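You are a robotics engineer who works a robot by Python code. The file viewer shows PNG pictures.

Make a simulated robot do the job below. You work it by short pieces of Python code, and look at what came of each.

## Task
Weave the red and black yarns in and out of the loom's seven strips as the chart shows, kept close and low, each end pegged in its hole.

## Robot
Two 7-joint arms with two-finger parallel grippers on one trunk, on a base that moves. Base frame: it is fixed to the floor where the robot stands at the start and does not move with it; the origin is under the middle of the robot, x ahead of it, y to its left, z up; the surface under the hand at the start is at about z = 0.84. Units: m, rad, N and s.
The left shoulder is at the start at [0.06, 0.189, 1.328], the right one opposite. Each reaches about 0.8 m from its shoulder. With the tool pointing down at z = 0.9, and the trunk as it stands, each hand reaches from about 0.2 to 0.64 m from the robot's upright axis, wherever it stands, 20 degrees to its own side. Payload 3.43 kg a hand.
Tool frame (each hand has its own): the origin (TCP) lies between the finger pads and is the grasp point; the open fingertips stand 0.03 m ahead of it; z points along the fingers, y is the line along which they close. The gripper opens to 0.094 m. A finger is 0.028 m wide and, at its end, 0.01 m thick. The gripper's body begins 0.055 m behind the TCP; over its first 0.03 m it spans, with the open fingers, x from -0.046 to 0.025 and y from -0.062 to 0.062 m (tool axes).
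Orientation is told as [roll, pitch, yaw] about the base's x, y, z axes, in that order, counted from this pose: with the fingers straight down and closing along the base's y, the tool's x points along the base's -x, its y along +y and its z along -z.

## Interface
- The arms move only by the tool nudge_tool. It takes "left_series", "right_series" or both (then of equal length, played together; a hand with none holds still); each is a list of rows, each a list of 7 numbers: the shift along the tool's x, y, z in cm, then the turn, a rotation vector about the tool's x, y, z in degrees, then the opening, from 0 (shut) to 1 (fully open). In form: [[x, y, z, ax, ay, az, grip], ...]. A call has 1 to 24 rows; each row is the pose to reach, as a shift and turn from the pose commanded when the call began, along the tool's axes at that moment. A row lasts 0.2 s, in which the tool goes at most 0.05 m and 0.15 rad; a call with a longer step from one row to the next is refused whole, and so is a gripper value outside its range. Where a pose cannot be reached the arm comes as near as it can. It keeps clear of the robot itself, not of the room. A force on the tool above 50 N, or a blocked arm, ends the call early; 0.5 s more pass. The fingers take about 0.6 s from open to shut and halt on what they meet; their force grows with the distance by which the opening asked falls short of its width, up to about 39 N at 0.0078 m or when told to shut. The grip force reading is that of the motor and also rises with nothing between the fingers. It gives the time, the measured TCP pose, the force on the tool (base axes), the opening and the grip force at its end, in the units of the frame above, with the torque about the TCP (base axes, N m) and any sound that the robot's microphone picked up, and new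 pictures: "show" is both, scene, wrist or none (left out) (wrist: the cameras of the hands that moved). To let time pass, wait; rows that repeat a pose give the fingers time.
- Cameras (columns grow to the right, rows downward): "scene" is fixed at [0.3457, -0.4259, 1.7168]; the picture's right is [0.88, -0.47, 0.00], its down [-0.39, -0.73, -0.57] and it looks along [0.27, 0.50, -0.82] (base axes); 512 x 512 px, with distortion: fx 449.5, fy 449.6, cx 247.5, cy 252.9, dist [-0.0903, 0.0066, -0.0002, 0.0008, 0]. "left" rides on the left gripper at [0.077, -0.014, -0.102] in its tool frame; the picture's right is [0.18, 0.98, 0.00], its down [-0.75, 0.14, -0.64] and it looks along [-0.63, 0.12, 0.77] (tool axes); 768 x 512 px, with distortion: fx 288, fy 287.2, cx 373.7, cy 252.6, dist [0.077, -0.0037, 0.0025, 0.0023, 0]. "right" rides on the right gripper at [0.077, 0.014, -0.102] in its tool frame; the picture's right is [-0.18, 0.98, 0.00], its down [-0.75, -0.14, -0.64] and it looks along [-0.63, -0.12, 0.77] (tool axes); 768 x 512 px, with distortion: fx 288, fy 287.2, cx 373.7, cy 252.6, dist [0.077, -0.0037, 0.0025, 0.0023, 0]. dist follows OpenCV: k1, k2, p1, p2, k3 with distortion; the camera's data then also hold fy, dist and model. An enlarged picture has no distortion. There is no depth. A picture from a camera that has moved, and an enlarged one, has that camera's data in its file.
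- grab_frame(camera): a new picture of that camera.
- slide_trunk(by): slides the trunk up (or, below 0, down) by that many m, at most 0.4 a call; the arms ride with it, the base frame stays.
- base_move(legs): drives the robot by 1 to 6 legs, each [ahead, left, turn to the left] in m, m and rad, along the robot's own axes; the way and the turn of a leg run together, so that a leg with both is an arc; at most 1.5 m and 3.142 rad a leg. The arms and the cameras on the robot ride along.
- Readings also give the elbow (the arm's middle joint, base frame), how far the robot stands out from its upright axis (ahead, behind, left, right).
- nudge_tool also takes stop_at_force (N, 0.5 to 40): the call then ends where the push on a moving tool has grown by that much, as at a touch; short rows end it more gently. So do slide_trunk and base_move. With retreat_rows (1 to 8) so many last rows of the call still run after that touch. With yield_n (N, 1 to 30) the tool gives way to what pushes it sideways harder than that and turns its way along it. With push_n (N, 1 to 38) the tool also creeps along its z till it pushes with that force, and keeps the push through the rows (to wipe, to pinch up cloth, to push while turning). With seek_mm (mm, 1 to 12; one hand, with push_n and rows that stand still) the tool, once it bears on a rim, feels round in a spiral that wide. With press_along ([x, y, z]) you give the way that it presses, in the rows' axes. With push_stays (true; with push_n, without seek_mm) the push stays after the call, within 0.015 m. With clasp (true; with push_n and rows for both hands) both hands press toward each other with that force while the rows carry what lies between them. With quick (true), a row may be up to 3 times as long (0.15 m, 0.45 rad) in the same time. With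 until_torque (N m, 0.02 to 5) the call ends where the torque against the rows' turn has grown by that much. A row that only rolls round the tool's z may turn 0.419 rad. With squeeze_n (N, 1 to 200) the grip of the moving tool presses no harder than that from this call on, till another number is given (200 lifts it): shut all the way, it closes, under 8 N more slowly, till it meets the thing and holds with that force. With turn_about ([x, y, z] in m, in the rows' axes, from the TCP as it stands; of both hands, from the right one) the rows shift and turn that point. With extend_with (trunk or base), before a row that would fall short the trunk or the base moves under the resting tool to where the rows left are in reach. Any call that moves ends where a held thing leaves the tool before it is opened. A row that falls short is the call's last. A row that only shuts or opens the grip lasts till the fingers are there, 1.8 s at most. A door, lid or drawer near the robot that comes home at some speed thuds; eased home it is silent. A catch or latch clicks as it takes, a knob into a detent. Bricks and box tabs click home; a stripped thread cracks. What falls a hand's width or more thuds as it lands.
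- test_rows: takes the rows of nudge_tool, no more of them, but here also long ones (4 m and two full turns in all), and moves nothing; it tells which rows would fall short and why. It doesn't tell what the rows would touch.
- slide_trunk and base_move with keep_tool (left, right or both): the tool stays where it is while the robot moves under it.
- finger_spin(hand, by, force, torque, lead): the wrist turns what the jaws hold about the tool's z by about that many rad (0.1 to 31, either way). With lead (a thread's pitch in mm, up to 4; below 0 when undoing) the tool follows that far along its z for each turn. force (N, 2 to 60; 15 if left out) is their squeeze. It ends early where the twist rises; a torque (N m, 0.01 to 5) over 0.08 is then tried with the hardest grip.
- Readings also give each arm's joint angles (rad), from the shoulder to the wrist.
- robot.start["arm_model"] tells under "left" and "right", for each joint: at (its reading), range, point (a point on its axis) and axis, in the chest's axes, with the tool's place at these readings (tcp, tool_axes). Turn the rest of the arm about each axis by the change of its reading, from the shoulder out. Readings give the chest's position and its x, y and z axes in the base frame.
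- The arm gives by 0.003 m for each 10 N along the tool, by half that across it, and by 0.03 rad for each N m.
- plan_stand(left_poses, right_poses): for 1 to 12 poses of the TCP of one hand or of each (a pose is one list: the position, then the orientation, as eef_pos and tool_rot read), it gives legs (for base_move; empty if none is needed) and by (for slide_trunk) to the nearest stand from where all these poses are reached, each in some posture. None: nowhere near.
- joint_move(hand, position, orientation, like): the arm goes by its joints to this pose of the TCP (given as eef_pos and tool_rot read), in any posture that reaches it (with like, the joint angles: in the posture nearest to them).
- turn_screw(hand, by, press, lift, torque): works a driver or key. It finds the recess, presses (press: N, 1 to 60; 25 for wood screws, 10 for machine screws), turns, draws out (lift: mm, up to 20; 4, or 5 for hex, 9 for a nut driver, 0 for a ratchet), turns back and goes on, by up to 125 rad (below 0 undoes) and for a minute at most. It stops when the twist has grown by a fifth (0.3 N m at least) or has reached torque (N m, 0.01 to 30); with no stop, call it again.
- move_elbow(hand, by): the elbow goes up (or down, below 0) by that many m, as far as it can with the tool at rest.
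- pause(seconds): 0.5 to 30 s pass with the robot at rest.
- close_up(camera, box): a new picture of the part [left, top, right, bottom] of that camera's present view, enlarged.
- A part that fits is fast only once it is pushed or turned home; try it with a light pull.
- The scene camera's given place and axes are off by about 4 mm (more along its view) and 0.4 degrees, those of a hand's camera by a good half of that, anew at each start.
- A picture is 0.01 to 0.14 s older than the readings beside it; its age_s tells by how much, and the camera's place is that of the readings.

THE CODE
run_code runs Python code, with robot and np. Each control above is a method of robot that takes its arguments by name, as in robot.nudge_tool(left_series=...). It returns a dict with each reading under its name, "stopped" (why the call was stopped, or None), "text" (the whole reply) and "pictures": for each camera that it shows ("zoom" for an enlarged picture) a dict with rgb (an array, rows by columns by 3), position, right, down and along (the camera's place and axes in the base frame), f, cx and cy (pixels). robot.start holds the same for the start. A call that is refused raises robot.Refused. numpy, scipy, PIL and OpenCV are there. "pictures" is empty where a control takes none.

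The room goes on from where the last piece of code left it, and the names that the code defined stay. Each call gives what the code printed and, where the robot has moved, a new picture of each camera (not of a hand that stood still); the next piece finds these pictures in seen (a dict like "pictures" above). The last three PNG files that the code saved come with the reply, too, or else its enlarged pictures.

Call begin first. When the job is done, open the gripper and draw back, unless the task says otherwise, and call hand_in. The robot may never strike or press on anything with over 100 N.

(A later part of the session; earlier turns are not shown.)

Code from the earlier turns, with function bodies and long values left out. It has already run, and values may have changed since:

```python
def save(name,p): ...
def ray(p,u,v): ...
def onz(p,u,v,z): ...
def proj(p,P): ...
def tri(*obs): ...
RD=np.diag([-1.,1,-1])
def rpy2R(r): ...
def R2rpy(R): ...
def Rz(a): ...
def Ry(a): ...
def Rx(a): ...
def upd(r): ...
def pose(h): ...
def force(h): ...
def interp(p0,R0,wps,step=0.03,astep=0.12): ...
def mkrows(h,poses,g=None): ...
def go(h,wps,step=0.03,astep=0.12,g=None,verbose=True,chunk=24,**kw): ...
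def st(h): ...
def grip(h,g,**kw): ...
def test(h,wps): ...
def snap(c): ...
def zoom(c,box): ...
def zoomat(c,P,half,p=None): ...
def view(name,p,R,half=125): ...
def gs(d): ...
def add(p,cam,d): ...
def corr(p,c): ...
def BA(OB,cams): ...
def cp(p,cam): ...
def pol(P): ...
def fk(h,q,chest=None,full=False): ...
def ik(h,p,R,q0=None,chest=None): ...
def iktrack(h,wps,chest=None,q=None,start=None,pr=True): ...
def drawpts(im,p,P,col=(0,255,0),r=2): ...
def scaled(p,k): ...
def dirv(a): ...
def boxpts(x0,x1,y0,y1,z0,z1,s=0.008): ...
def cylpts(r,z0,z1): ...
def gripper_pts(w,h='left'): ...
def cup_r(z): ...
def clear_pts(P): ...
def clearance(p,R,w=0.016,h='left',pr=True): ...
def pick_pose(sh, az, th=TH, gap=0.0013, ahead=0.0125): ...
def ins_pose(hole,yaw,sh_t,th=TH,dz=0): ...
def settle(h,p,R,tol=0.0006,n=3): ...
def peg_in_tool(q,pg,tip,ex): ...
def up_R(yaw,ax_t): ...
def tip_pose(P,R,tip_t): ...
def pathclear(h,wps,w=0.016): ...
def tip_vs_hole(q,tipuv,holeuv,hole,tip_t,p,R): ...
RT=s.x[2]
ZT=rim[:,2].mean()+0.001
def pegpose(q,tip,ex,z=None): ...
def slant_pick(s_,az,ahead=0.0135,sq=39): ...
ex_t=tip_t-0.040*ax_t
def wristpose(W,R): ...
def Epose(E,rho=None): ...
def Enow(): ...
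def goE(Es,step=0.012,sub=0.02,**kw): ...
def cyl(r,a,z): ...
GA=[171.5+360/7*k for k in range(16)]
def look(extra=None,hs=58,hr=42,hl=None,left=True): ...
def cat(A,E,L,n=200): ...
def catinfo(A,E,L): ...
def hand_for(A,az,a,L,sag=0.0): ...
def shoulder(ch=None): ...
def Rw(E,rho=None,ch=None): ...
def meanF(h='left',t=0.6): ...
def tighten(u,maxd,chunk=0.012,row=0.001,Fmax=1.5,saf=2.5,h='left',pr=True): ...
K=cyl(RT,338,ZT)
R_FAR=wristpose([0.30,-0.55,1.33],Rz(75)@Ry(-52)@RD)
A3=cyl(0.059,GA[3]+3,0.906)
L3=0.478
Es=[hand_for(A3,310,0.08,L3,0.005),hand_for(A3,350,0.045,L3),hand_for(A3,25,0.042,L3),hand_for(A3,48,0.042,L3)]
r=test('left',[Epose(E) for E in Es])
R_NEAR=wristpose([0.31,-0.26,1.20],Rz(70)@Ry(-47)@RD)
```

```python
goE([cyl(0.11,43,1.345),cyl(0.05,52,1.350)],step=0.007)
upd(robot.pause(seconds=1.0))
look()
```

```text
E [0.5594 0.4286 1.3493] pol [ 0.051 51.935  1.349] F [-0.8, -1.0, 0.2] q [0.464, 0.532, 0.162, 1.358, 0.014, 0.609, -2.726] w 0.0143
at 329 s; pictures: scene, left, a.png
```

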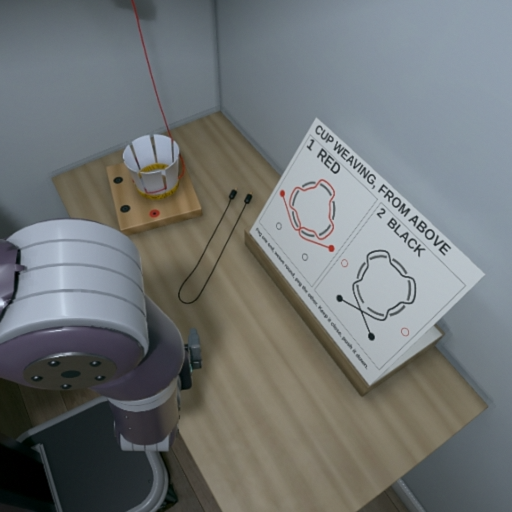

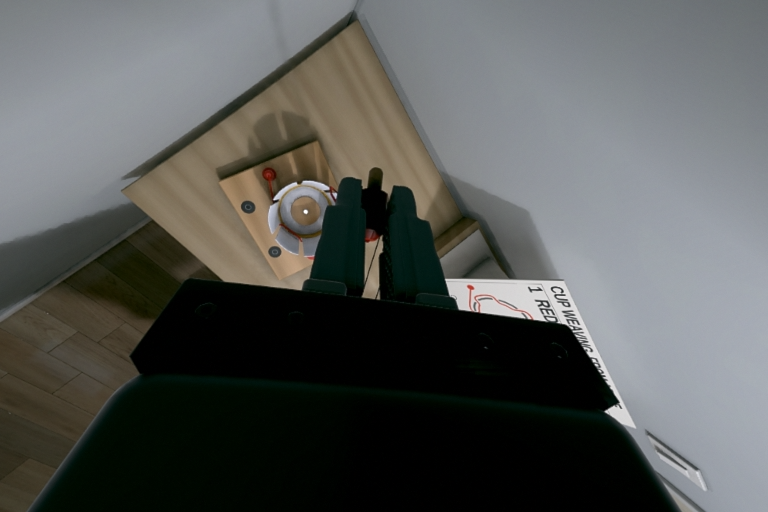

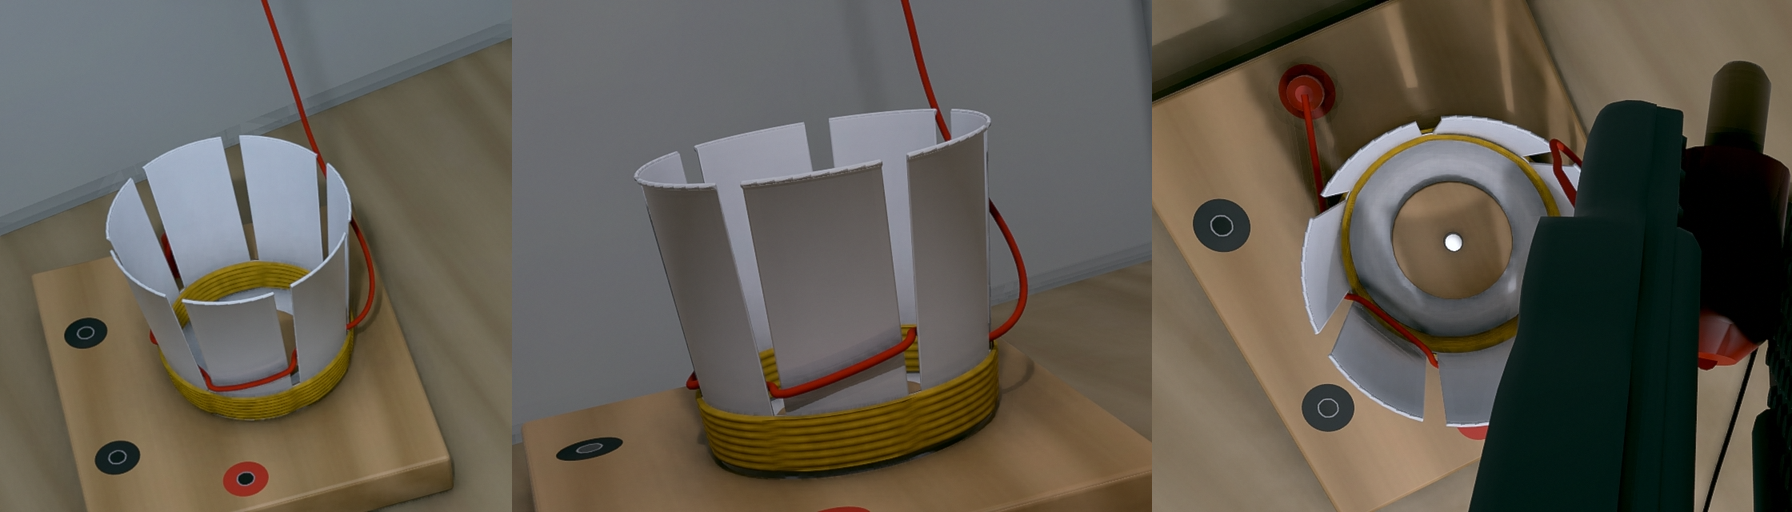

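```python
goE([cyl(0.015,40,1.357),cyl(0.025,200,1.353)],step=0.006)
upd(robot.pause(seconds=1.0))
look()
```

```text
E [0.5044 0.3791 1.3537] pol [  0.026 202.242   1.354] F [-0.2, -0.2, 0.0] q [0.424, 0.337, 0.215, 1.576, 0.009, 0.627, -2.733] w 0.0143
at 334 s; pictures: scene, left, a.png
```

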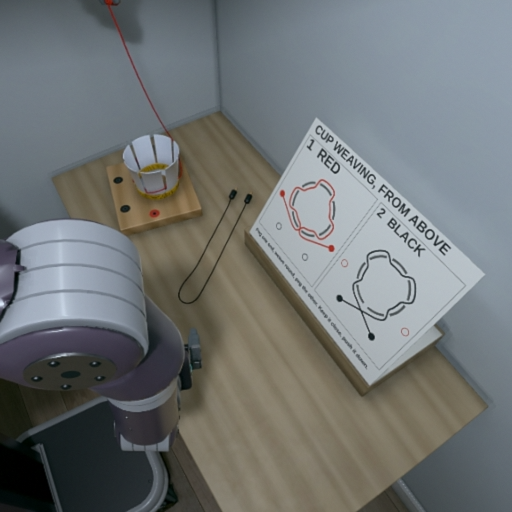

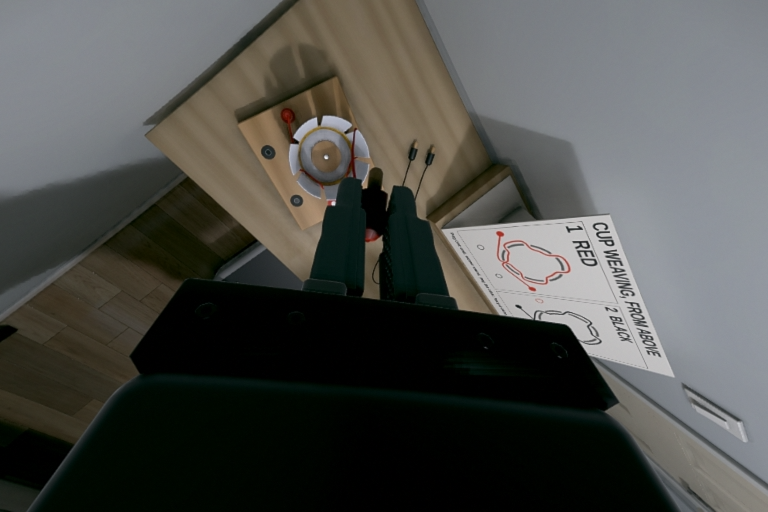

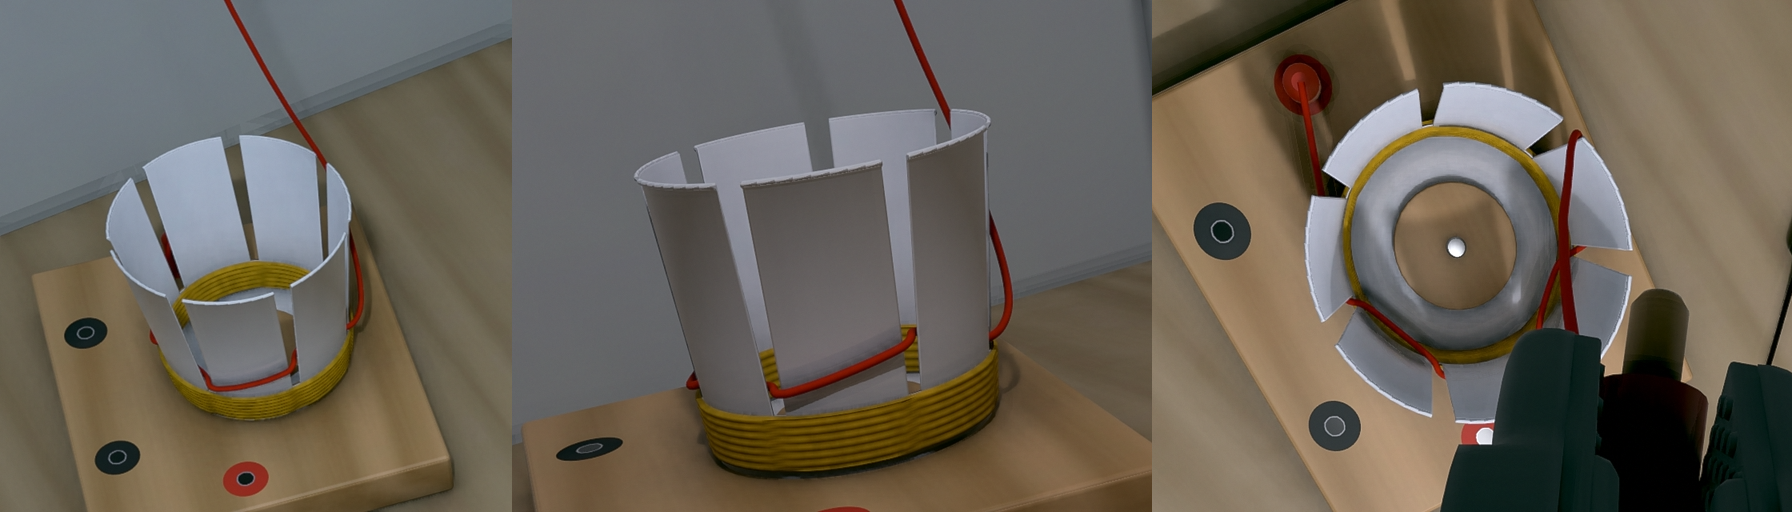

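```python
goE([[0.50,0.43,1.342],[0.505,0.465,1.32]],step=0.006)
upd(robot.pause(seconds=1.0))
look()
```

```text
E [0.5049 0.4668 1.3199] pol [  0.081 106.679   1.32 ] F [0.5, 0.2, -0.5] q [0.574, 0.508, 0.208, 1.424, 0.014, 0.618, -2.728] w 0.0143
at 339 s; pictures: scene, left, a.png
```

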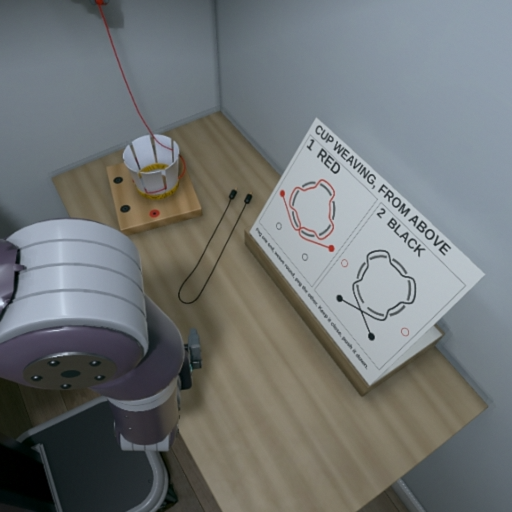

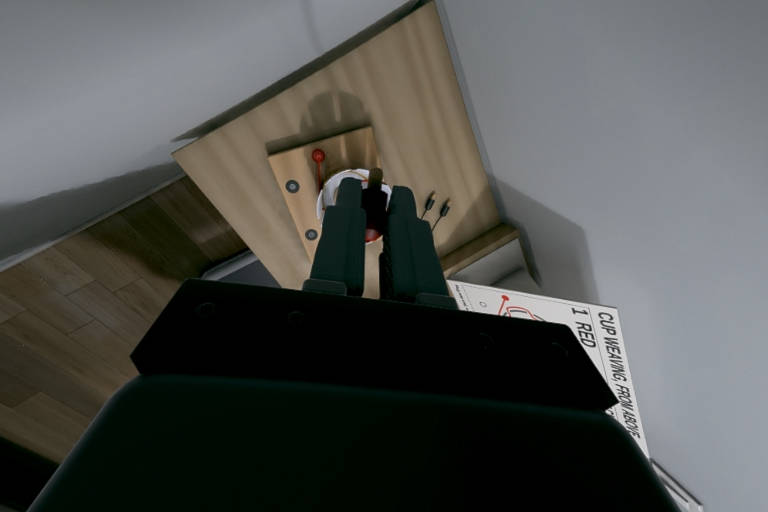

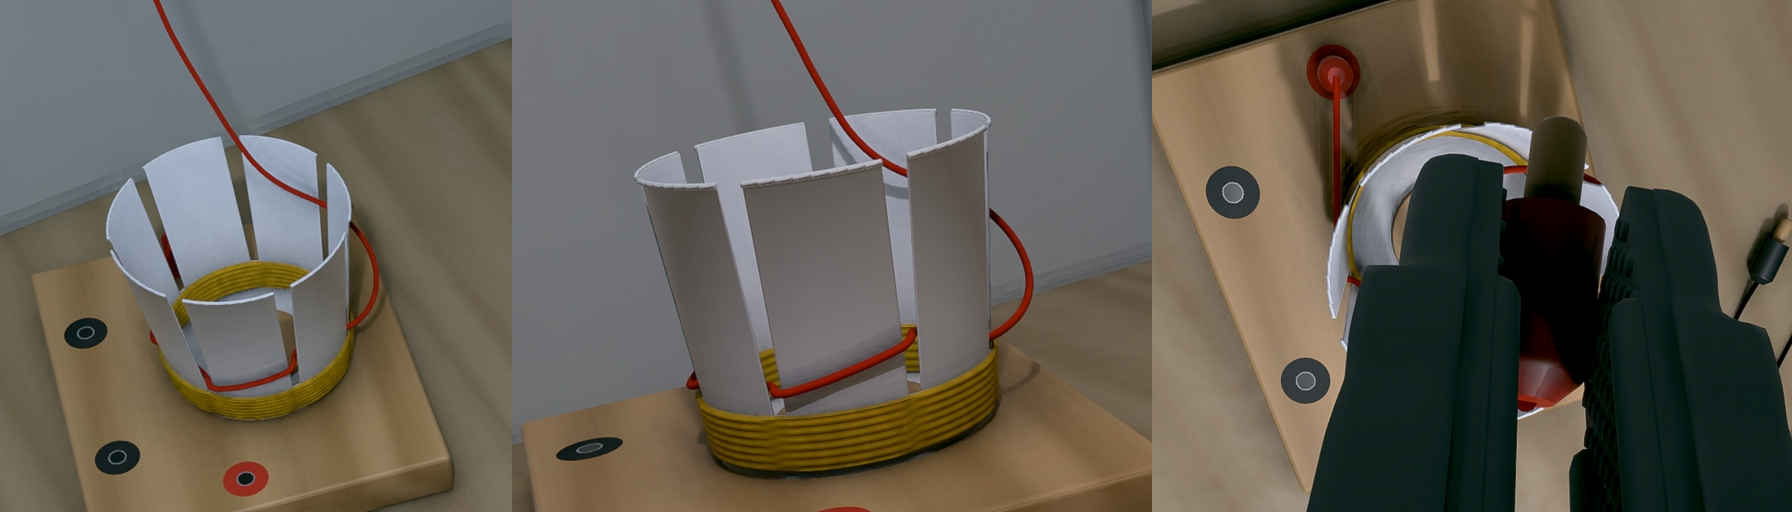

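```python
Es=[[0.555,0.485,1.328],[0.585,0.525,1.318]]
m=pathclear('left',[Epose(E) for E in Es]); r=test('left',[Epose(E) for E in Es])
if 'short' not in r['text'] and m['wall']>0.025:
    goE(Es,step=0.006); upd(robot.pause(seconds=1.0)); look()
```

```text
{'cup': 331, 'wall': 4, 'back': 198, 'base': 437, 'table': 464}
every row is in reach
at 339 s; pictures: scene
```

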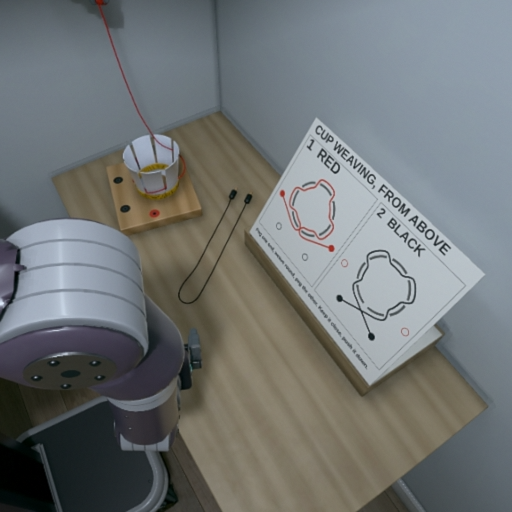

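```python
E1=np.array([0.505,0.415,1.33])
wps=[Epose(E1)]+[Epose(E1,r_) for r_ in np.arange(-150,91,7.5)]
m=pathclear('left',wps); iktrack('left',wps[::8])
if m['wall']>0.025:
    goE([E1],step=0.007)
    go('left',wps[1:],astep=0.14); RHO=90
    upd(robot.pause(seconds=0.8)); look()
```

```text
{'cup': 326, 'wall': 60, 'back': 261, 'base': 434, 'table': 464}
[0.51  0.426 1.351] q [ 0.49  0.43  0.22  1.5   0.01  0.62 -2.73] err 0.0000 0.000 wrist [0.445 0.393 1.542]
[0.494 0.429 1.346] q [ 0.52  0.39  0.24  1.56  0.03  0.58 -1.77] err 0.0000 0.000 wrist [0.428 0.396 1.537]
[0.483 0.416 1.34 ] q [ 0.5   0.35  0.27  1.63  0.02  0.53 -0.7 ] err 0.0000 0.000 wrist [0.418 0.383 1.531]
[0.489 0.399 1.339] q [ 0.46  0.34  0.27  1.64 -0.01  0.52  0.42] err 0.0000 0.000 wrist [0.424 0.366 1.53 ]
[0.506 0.395 1.344] q [ 0.43  0.38  0.25  1.58 -0.03  0.57  1.5 ] err 0.0000 0.000 wrist [0.441 0.362 1.535]
E [0.5038 0.4129 1.3326] pol [  0.034 135.421   1.333] F [0.0, 0.2, -1.3] q [0.487, 0.424, 0.225, 1.517, 0.014, 0.607, -2.723] w 0.0143
left t 349.0 p [0.5058 0.3978 1.3453] rpy [-21.1  -0.4 117.7] F [0.0, 0.2, -0.8] w 0.0143 gf 39.2 q [0.428, 0.363, 0.284, 1.566, -0.045, 0.56, 1.66] el [0.2241, 0.2623, 1.6728]
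at 350 s; pictures: scene, left, a.png
```

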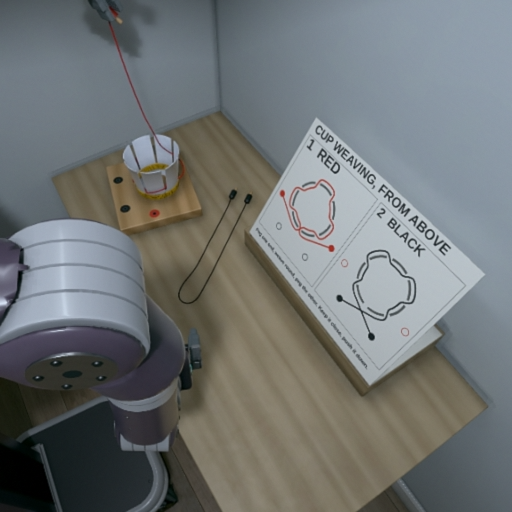

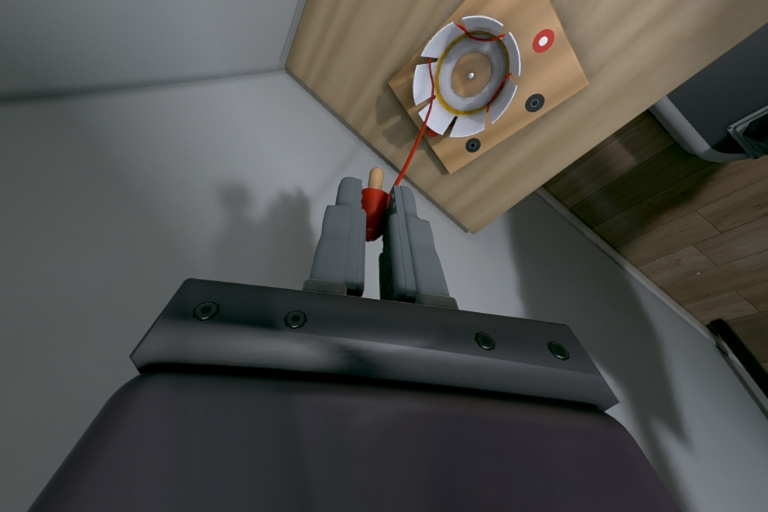

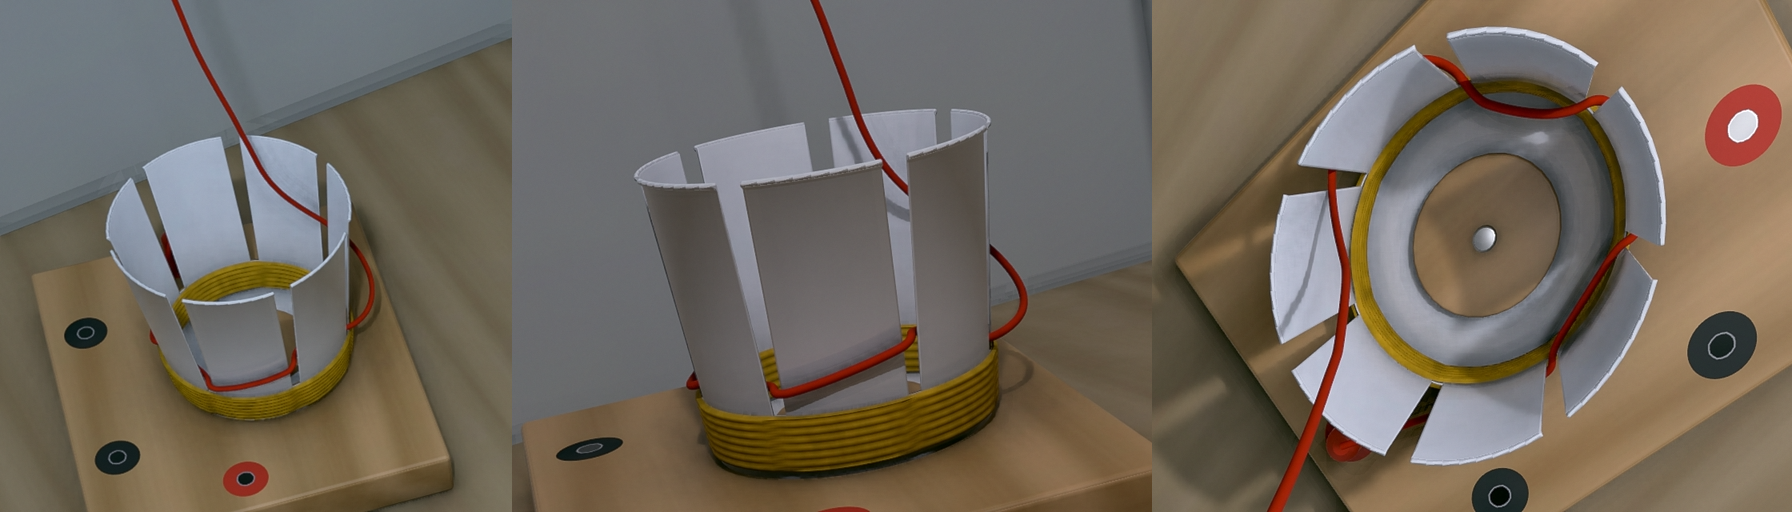

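```python
Es=[[0.555,0.475,1.328],[0.58,0.535,1.312]]
m=pathclear('left',[Epose(E) for E in Es]); r=test('left',[Epose(E) for E in Es])
if 'short' not in r['text'] and m['wall']>0.025:
    goE(Es,step=0.006); upd(robot.pause(seconds=1.0)); look()
```

```text
{'cup': 320, 'wall': 67, 'back': 184, 'base': 422, 'table': 451}
every row is in reach
E [0.5809 0.5345 1.3118] pol [ 0.155 70.123  1.312] F [0.9, 0.3, -0.2] q [0.552, 0.782, 0.155, 1.087, -0.026, 0.628, 1.63] w 0.0143
at 358 s; pictures: scene, left, a.png
```

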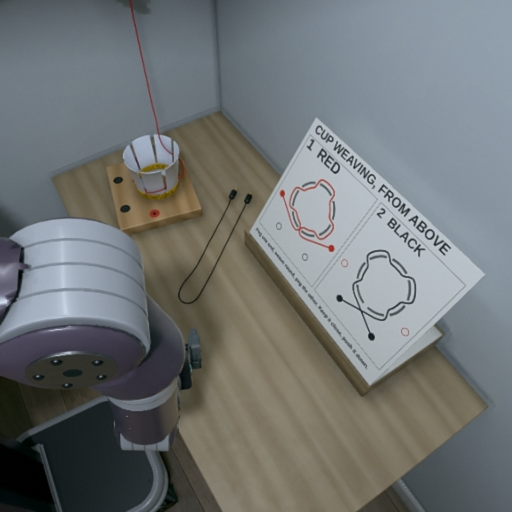

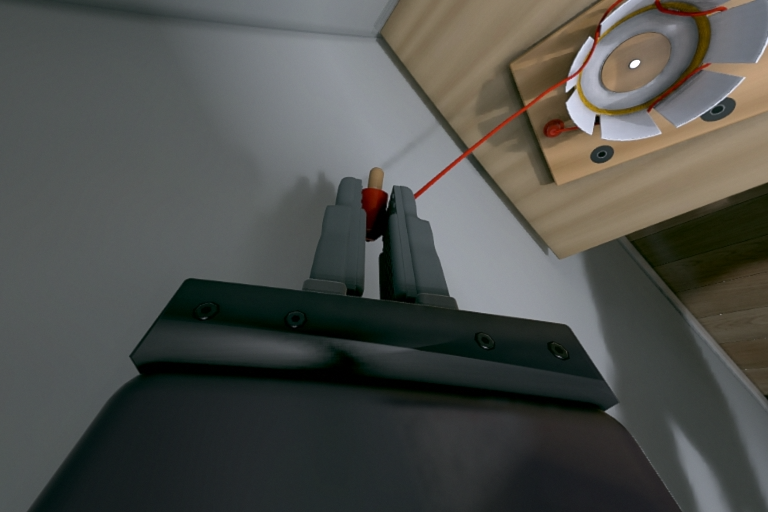

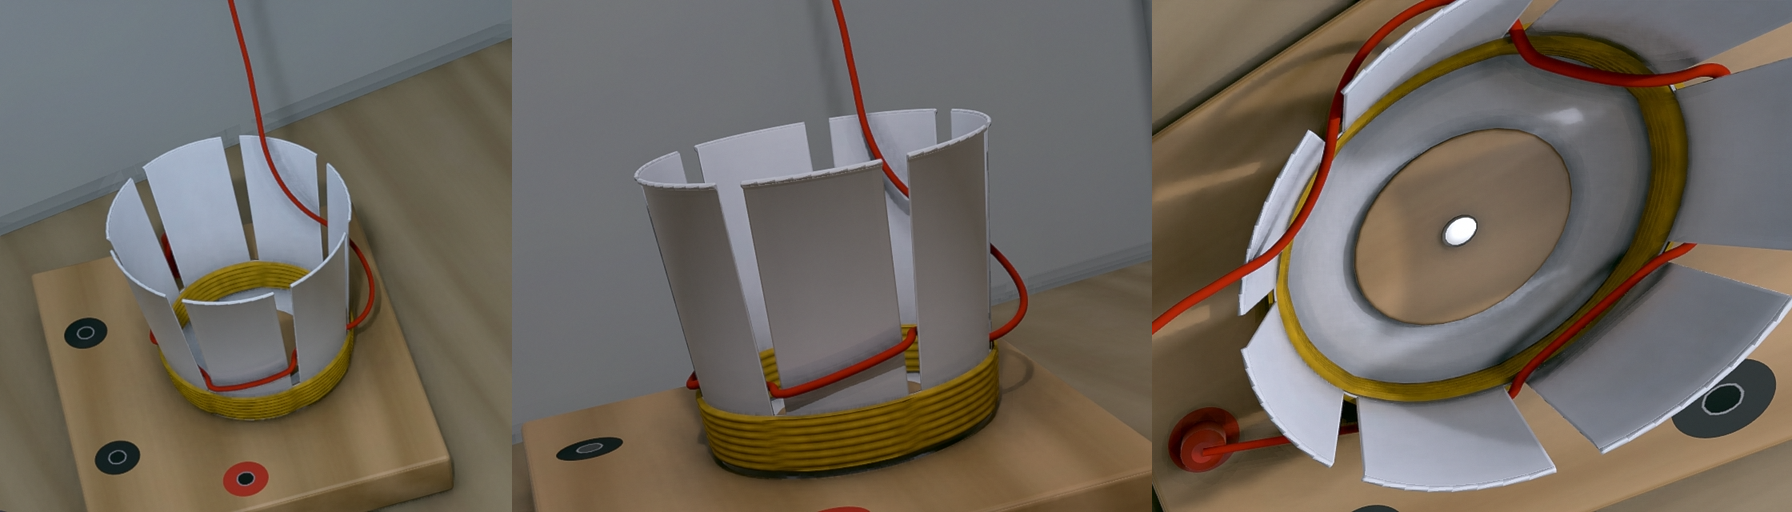

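```python
Es=[[0.565,0.555,1.29],[0.50,0.552,1.28],[0.46,0.548,1.27]]
m=pathclear('left',[Epose(E) for E in Es]); r=test('left',[Epose(E) for E in Es])
if 'short' not in r['text'] and m['wall']>0.025:
    goE(Es,step=0.006); upd(robot.pause(seconds=1.0)); look()
```

```text
{'cup': 283, 'wall': 37, 'back': 186, 'base': 382, 'table': 412}
every row is in reach
E [0.4586 0.5477 1.2707] pol [  0.173 113.687   1.271] F [-0.1, -0.1, 0.4] q [0.695, 0.609, 0.274, 1.349, -0.023, 0.614, 1.623] w 0.0143
at 364 s; pictures: scene, left, a.png
```

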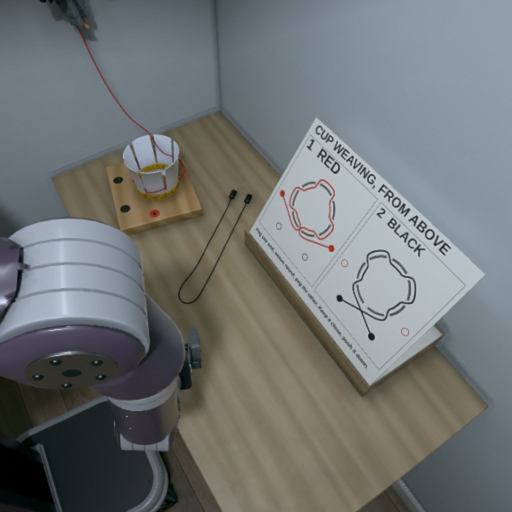

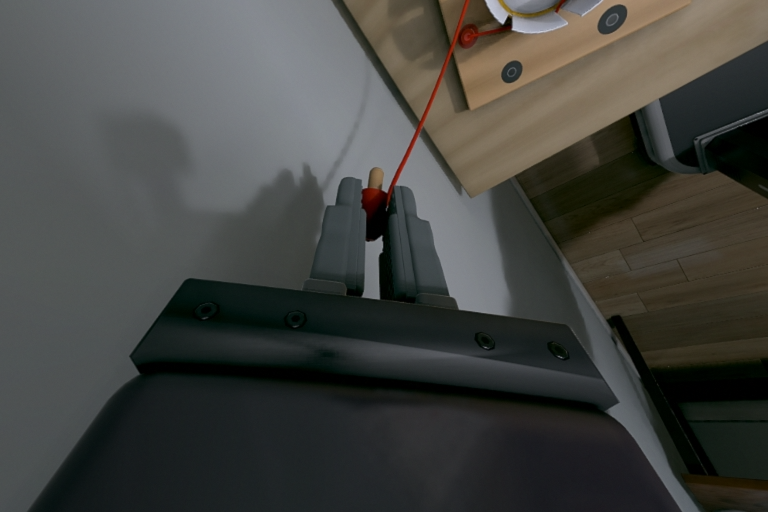

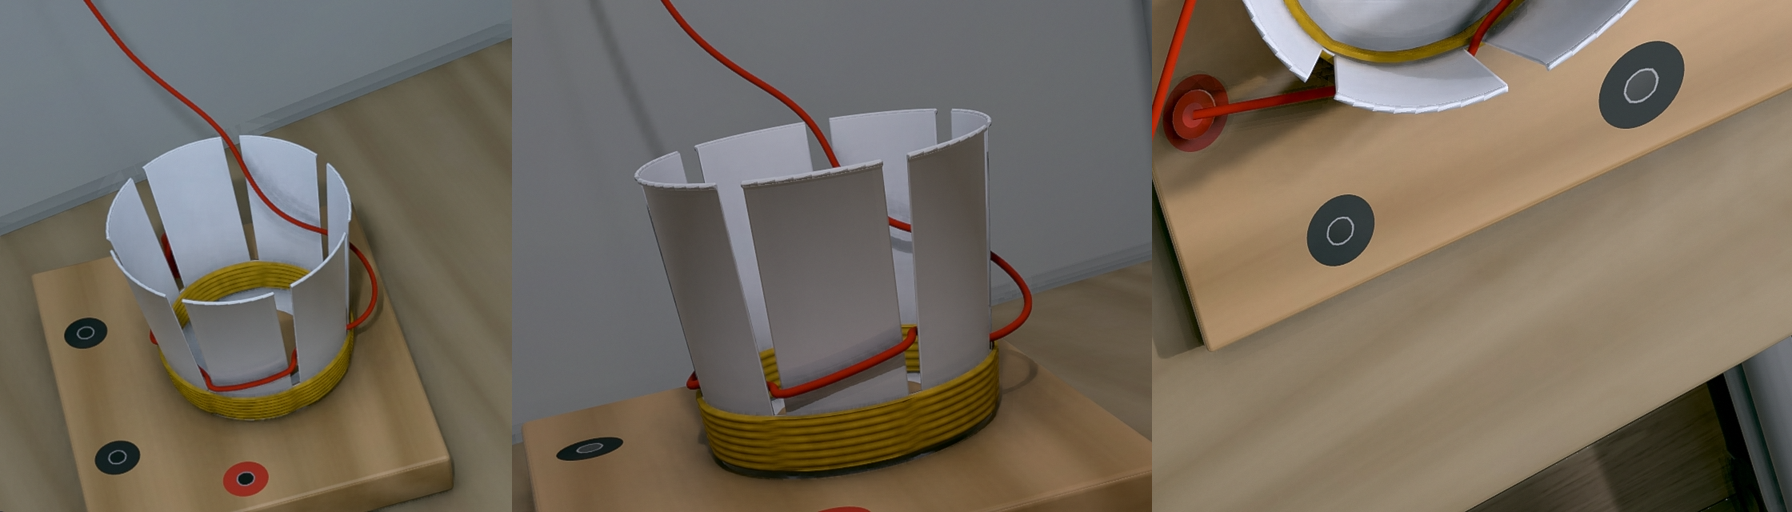

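```python
Es=[[0.52,0.555,1.265],[0.58,0.56,1.255]]
m=pathclear('left',[Epose(E) for E in Es]); r=test('left',[Epose(E) for E in Es])
if 'short' not in r['text'] and m['wall']>0.025:
    goE(Es,step=0.005); upd(robot.pause(seconds=1.0)); look()
```

```text
{'cup': 271, 'wall': 38, 'back': 173, 'base': 367, 'table': 395}
every row is in reach
E [0.5816 0.5606 1.2539] pol [ 0.18  72.756  1.254] F [0.3, 0.5, 0.0] q [0.585, 1.011, 0.105, 0.881, -0.028, 0.75, 1.621] w 0.0143
at 372 s; pictures: scene, left, a.png
```

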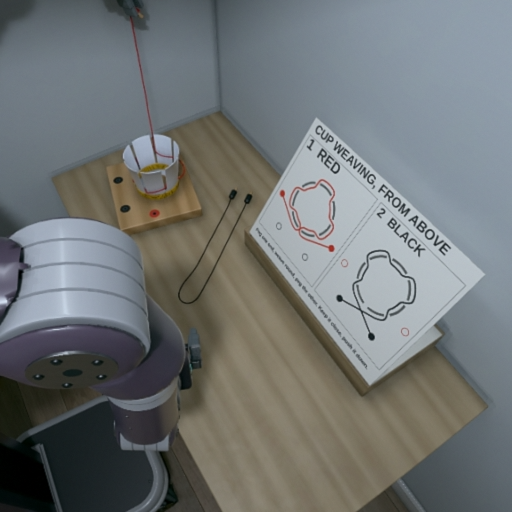

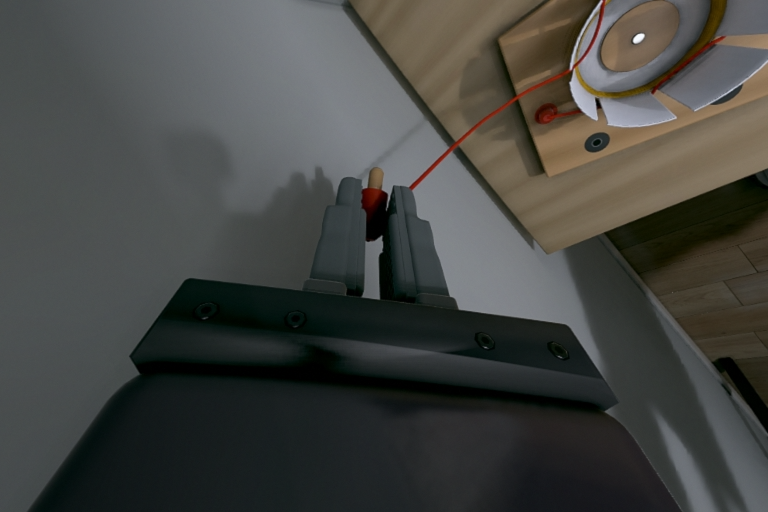

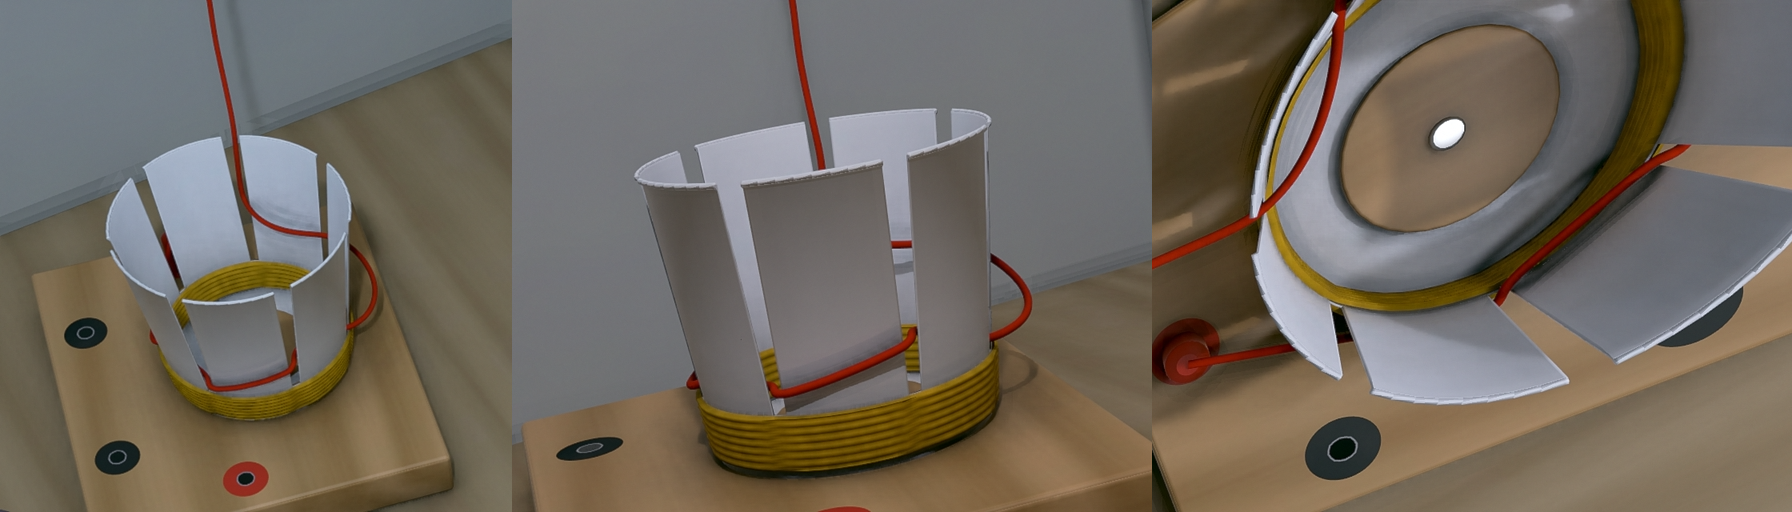

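```python
goE([[0.575,0.56,1.20]],step=0.005); upd(robot.pause(seconds=0.8)); look('b.png')
A5=cyl(0.063,GA[5]+2,0.935); L5=0.345
Es=[[0.50,0.553,1.205],[0.42,0.54,1.19],[0.34,0.51,1.145]]
for E in Es: catinfo(A5,E,L5)
m=pathclear('left',[Epose(E) for E in Es]); r=test('left',[Epose(E) for E in Es]); iktrack('left',[Epose(E) for E in Es])
```

```text
E [0.5749 0.5614 1.2016] pol [ 0.179 74.87   1.202] F [-0.3, 0.0, 0.0] q [0.595, 1.155, 0.086, 0.782, -0.01, 0.808, 1.6] w 0.0143
a 0.028 zmin 0.920 rim crossing [ 0.131 95.454  0.978] dist 0.079 slack 0.051
a 0.050 zmin 0.925 rim crossing [  0.132 117.229   0.978] dist 0.100 slack 0.045
a 0.091 zmin 0.924 rim crossing [  0.151 138.894   0.979] dist 0.140 slack 0.042
{'cup': 197, 'wall': 30, 'back': 182, 'base': 266, 'table': 291}
every row is in reach
[0.509 0.537 1.22 ] q [ 0.66  0.92  0.21  1.07 -0.01  0.74  1.61] err 0.0000 0.000 wrist [0.476 0.509 1.421]
[0.432 0.526 1.206] q [ 0.74  0.77  0.3   1.29 -0.    0.69  1.61] err 0.0000 0.000 wrist [0.418 0.512 1.41 ]
[0.354 0.498 1.161] q [0.81 0.68 0.43 1.49 0.   0.54 1.61] err 0.0000 0.000 wrist [0.354 0.498 1.366]
at 375 s; pictures: scene, left, b.png
```

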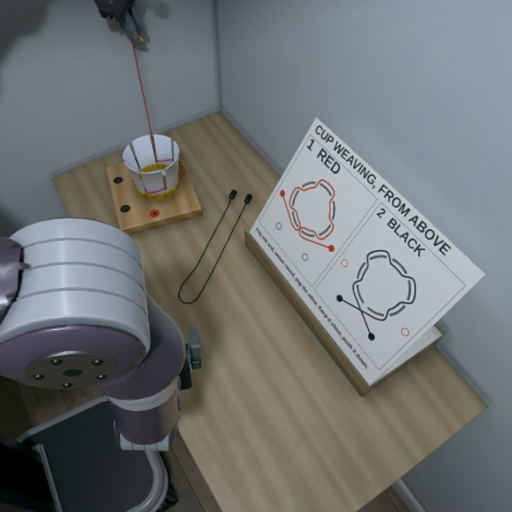

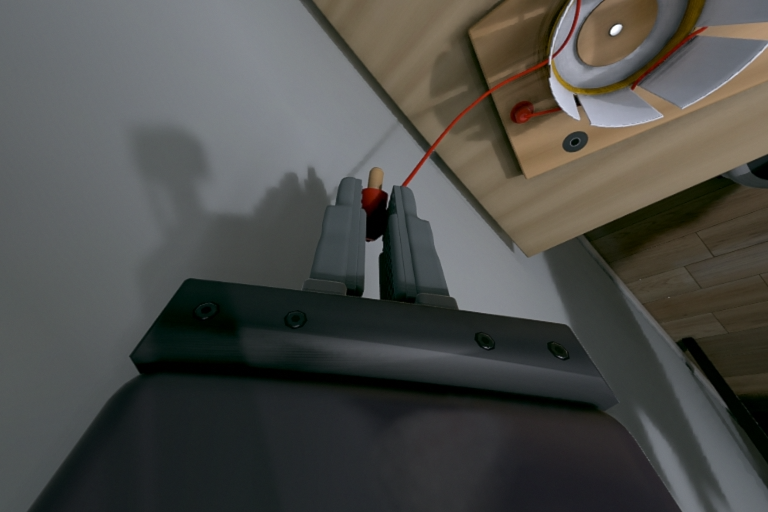

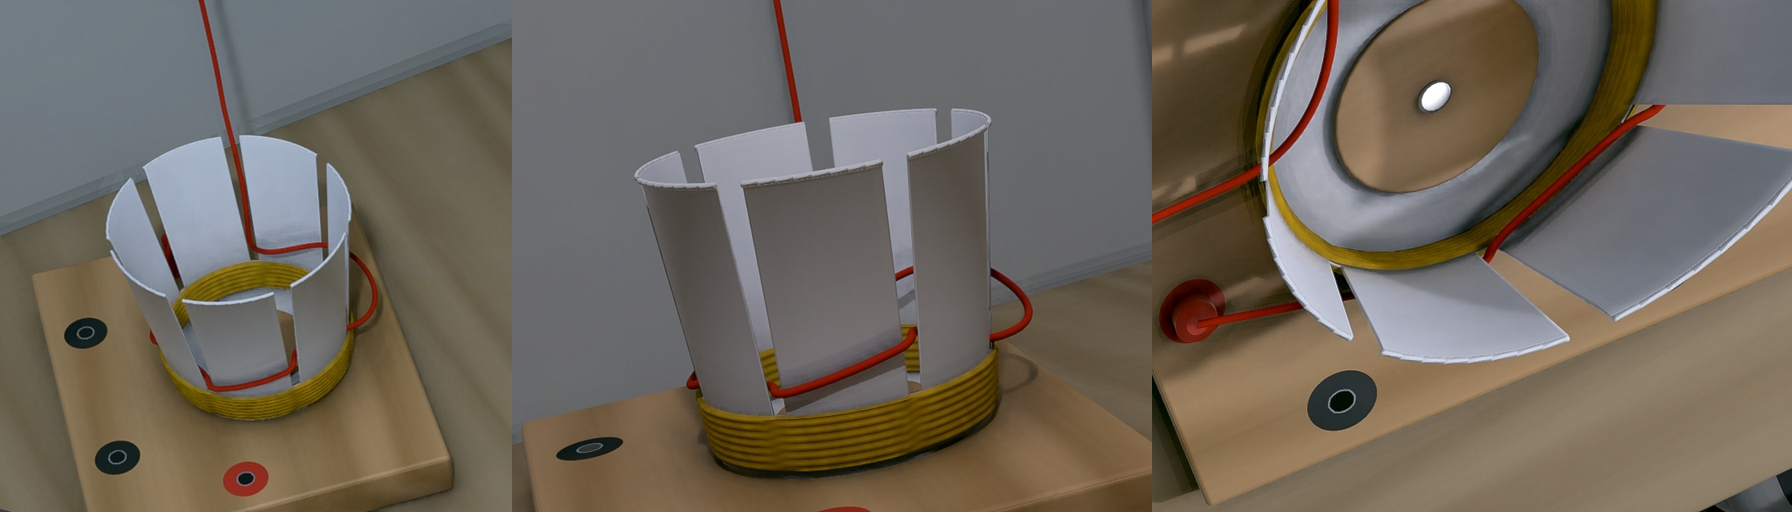

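```python
A5=cyl(0.059,GA[5]+2,0.903); L5=0.345
Es=[[0.50,0.553,1.215],[0.42,0.535,1.195],[0.35,0.50,1.16]]
for E in Es: catinfo(A5,E,L5)
def EP(E,R): return np.array(E,float)-R@ex_t,R
w2=[EP([0.32,0.47,1.13],Rz(70)@RD),EP([0.29,0.465,1.09],Rz(20)@Ry(8)@RD),EP([0.26,0.46,1.03],Rz(-10)@Ry(22)@RD),EP([0.235,0.46,0.93],Rz(-10)@Ry(28)@RD),EP([0.235,0.46,0.86],Rz(-10)@Ry(28)@RD)]
for w in w2: catinfo(A5,w[0]+w[1]@ex_t,L5)
allw=[Epose(E) for E in Es]+w2+[EP([0.17,0.46,0.85],Rz(-10)@Ry(28)@RD)]
m=pathclear('left',allw); r=test('left',allw); iktrack('left',allw)
```

```text
a 0.051 zmin 0.903 rim crossing [ 0.114 93.092  0.979] dist 0.064 slack 0.011
a 0.079 zmin 0.903 rim crossing [  0.115 115.04    0.978] dist 0.083 slack 0.014
a 0.123 zmin 0.903 rim crossing [  0.126 136.559   0.979] dist 0.116 slack 0.016
a 0.131 zmin 0.902 rim crossing [  0.145 150.238   0.978] dist 0.146 slack 0.022
a 0.154 zmin 0.899 rim crossing [  0.18  156.977   0.978] dist 0.186 slack 0.026
a 0.178 zmin 0.887 rim crossing [  0.239 163.226   0.979] dist 0.249 slack 0.030
a 0.207 zmin 0.854 rim crossing [ 0.059 70.643  0.903] dist 0.000 slack 0.031
a 0.213 zmin 0.819 rim crossing [ 0.059 70.643  0.903] dist 0.000 slack 0.029
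{'cup': 125, 'wall': 33, 'back': 182, 'base': 126, 'table': 0}
every row is in reach
[0.509 0.537 1.23 ] q [ 0.66  0.88  0.21  1.1  -0.01  0.72  1.61] err 0.0000 0.000 wrist [0.473 0.507 1.43 ]
[0.432 0.521 1.211] q [ 0.73  0.74  0.31  1.31 -0.    0.68  1.61] err 0.0000 0.000 wrist [0.417 0.507 1.415]
[0.363 0.488 1.176] q [0.78 0.64 0.42 1.51 0.   0.56 1.61] err 0.0000 0.000 wrist [0.363 0.488 1.381]
[0.314 0.453 1.146] q [0.81 0.55 0.55 1.69 0.   0.35 0.41] err 0.0000 0.000 wrist [0.314 0.453 1.351]
[0.275 0.46  1.108] q [ 0.86  0.68  0.54  1.64 -0.17  0.41 -0.35] err 0.0000 0.000 wrist [0.302 0.469 1.311]
[0.249 0.462 1.052] q [ 0.78  0.87  0.6   1.47 -0.66  0.52 -0.33] err 0.0000 0.000 wrist [0.325 0.448 1.242]
[0.226 0.462 0.953] q [ 0.78  1.23  0.6   1.18 -0.78  0.57 -0.2 ] err 0.0000 0.000 wrist [0.321 0.445 1.134]
[0.226 0.462 0.883] q [ 0.78  1.52  0.5   0.96 -0.75  0.6  -0.24] err 0.0000 0.000 wrist [0.321 0.445 1.064]
[0.161 0.462 0.873] q [ 0.92  1.46  0.67  0.97 -1.02  0.51 -0.09] err 0.0000 0.000 wrist [0.256 0.445 1.054]
at 375 s; pictures: scene
```

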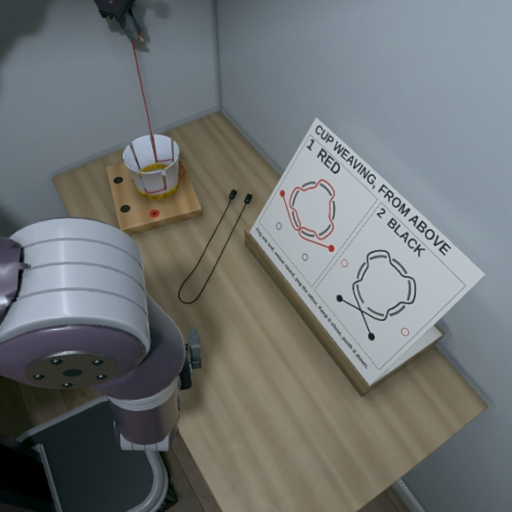

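```python
Es=[[0.50,0.553,1.207],[0.42,0.535,1.187],[0.35,0.50,1.153]]
goE(Es,step=0.007); look('b.png',left=False)
go('left',w2[:4],step=0.009,astep=0.06); look(left=False)
```

```text
E [0.351  0.4997 1.152 ] pol [  0.209 147.986   1.152] F [1.0, -0.2, -1.1] q [0.778, 0.677, 0.398, 1.529, 0.003, 0.539, 1.611] w 0.0143
left t 397.6 p [0.2283 0.4617 0.9531] rpy [ -0.3  28.  -10.1] F [0.3, 0.2, 0.1] w 0.0143 gf 39.1 q [0.775, 1.244, 0.574, 1.19, -0.771, 0.574, -0.204] el [0.2701, 0.3945, 1.3959]
at 398 s; pictures: scene, left, b.png, a.png
```

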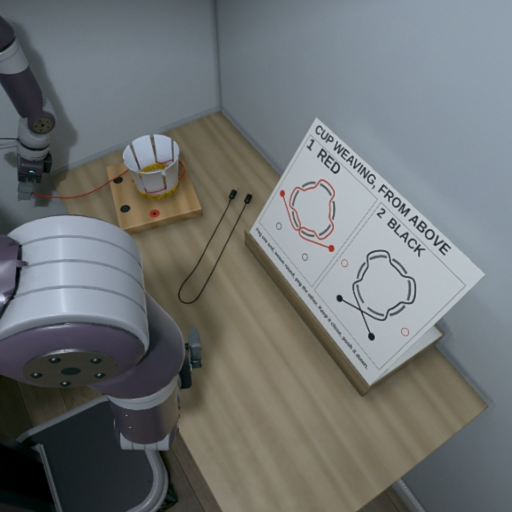

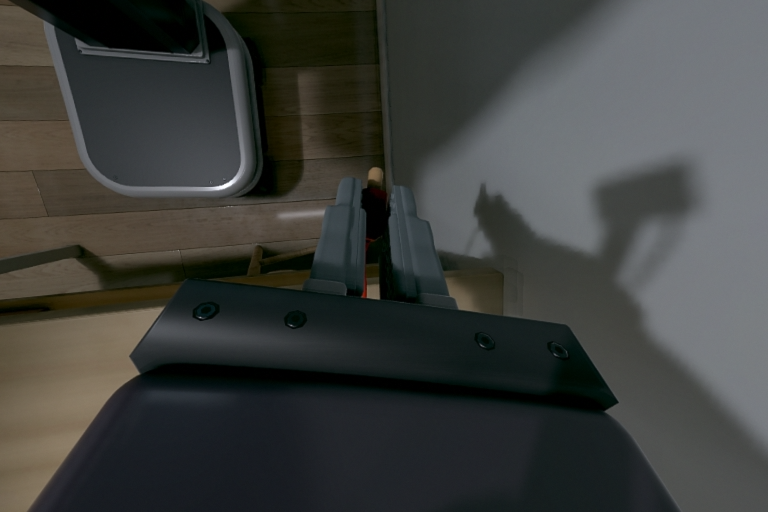

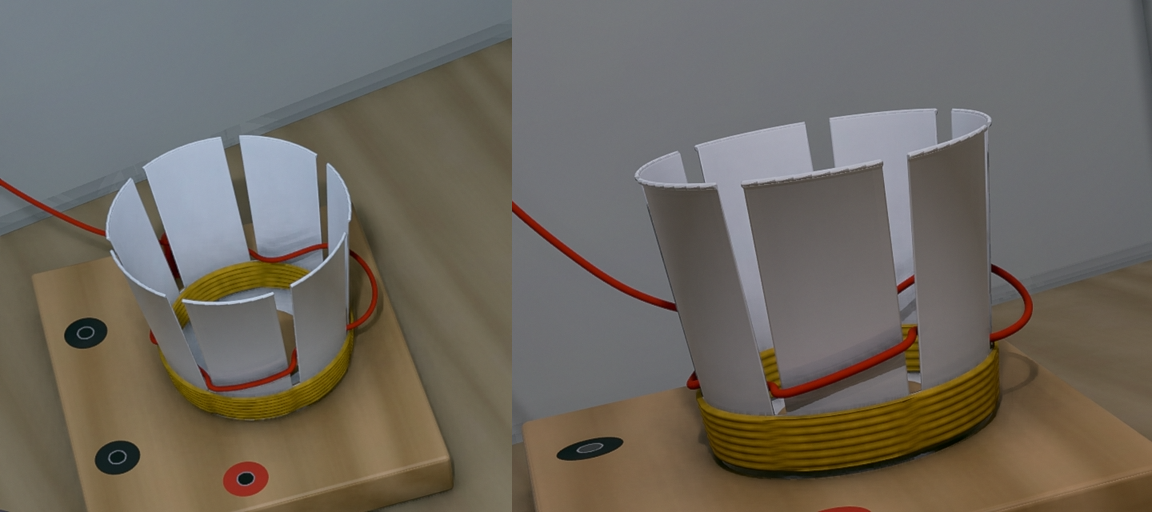

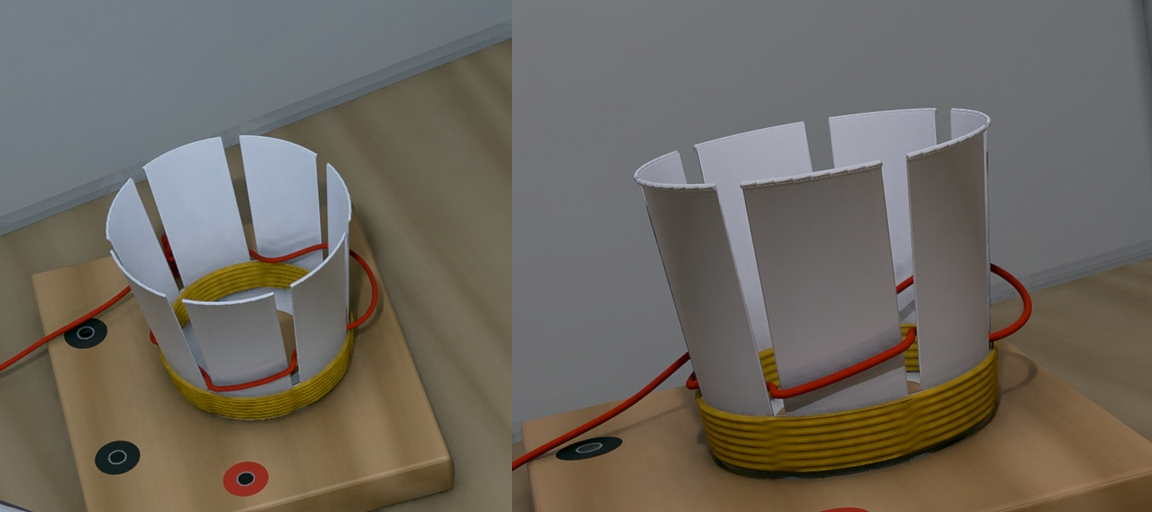

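```python
go('left',[EP([0.228,0.455,0.862],Rz(-10)@Ry(28)@RD)],step=0.009)
tighten([-1,0,-0.08],0.085,chunk=0.02,row=0.0012,Fmax=3.0,saf=3.5)
print(Enow()); look(left=False)
```

```text
left t 400.3 p [0.2187 0.455  0.8838] rpy [ 0.  28.1 -9.9] F [0.2, -0.4, -0.8] w 0.0143 gf 39.0 q [0.782, 1.506, 0.522, 0.984, -0.785, 0.572, -0.194] el [0.2628, 0.3908, 1.3309]
d 20.8 T -0.72 [-0.8 -1.8  1. ] 
d 40.4 T -0.92 [-0.9 -0.9 -0.3] 
d 57.4 T 3.00 [ 2.9 -1.2  1.4] stopped in row 16 (left hand): the force on the tool changed
[0.17   0.454  0.8569]
at 414 s; pictures: scene, left, a.png
```

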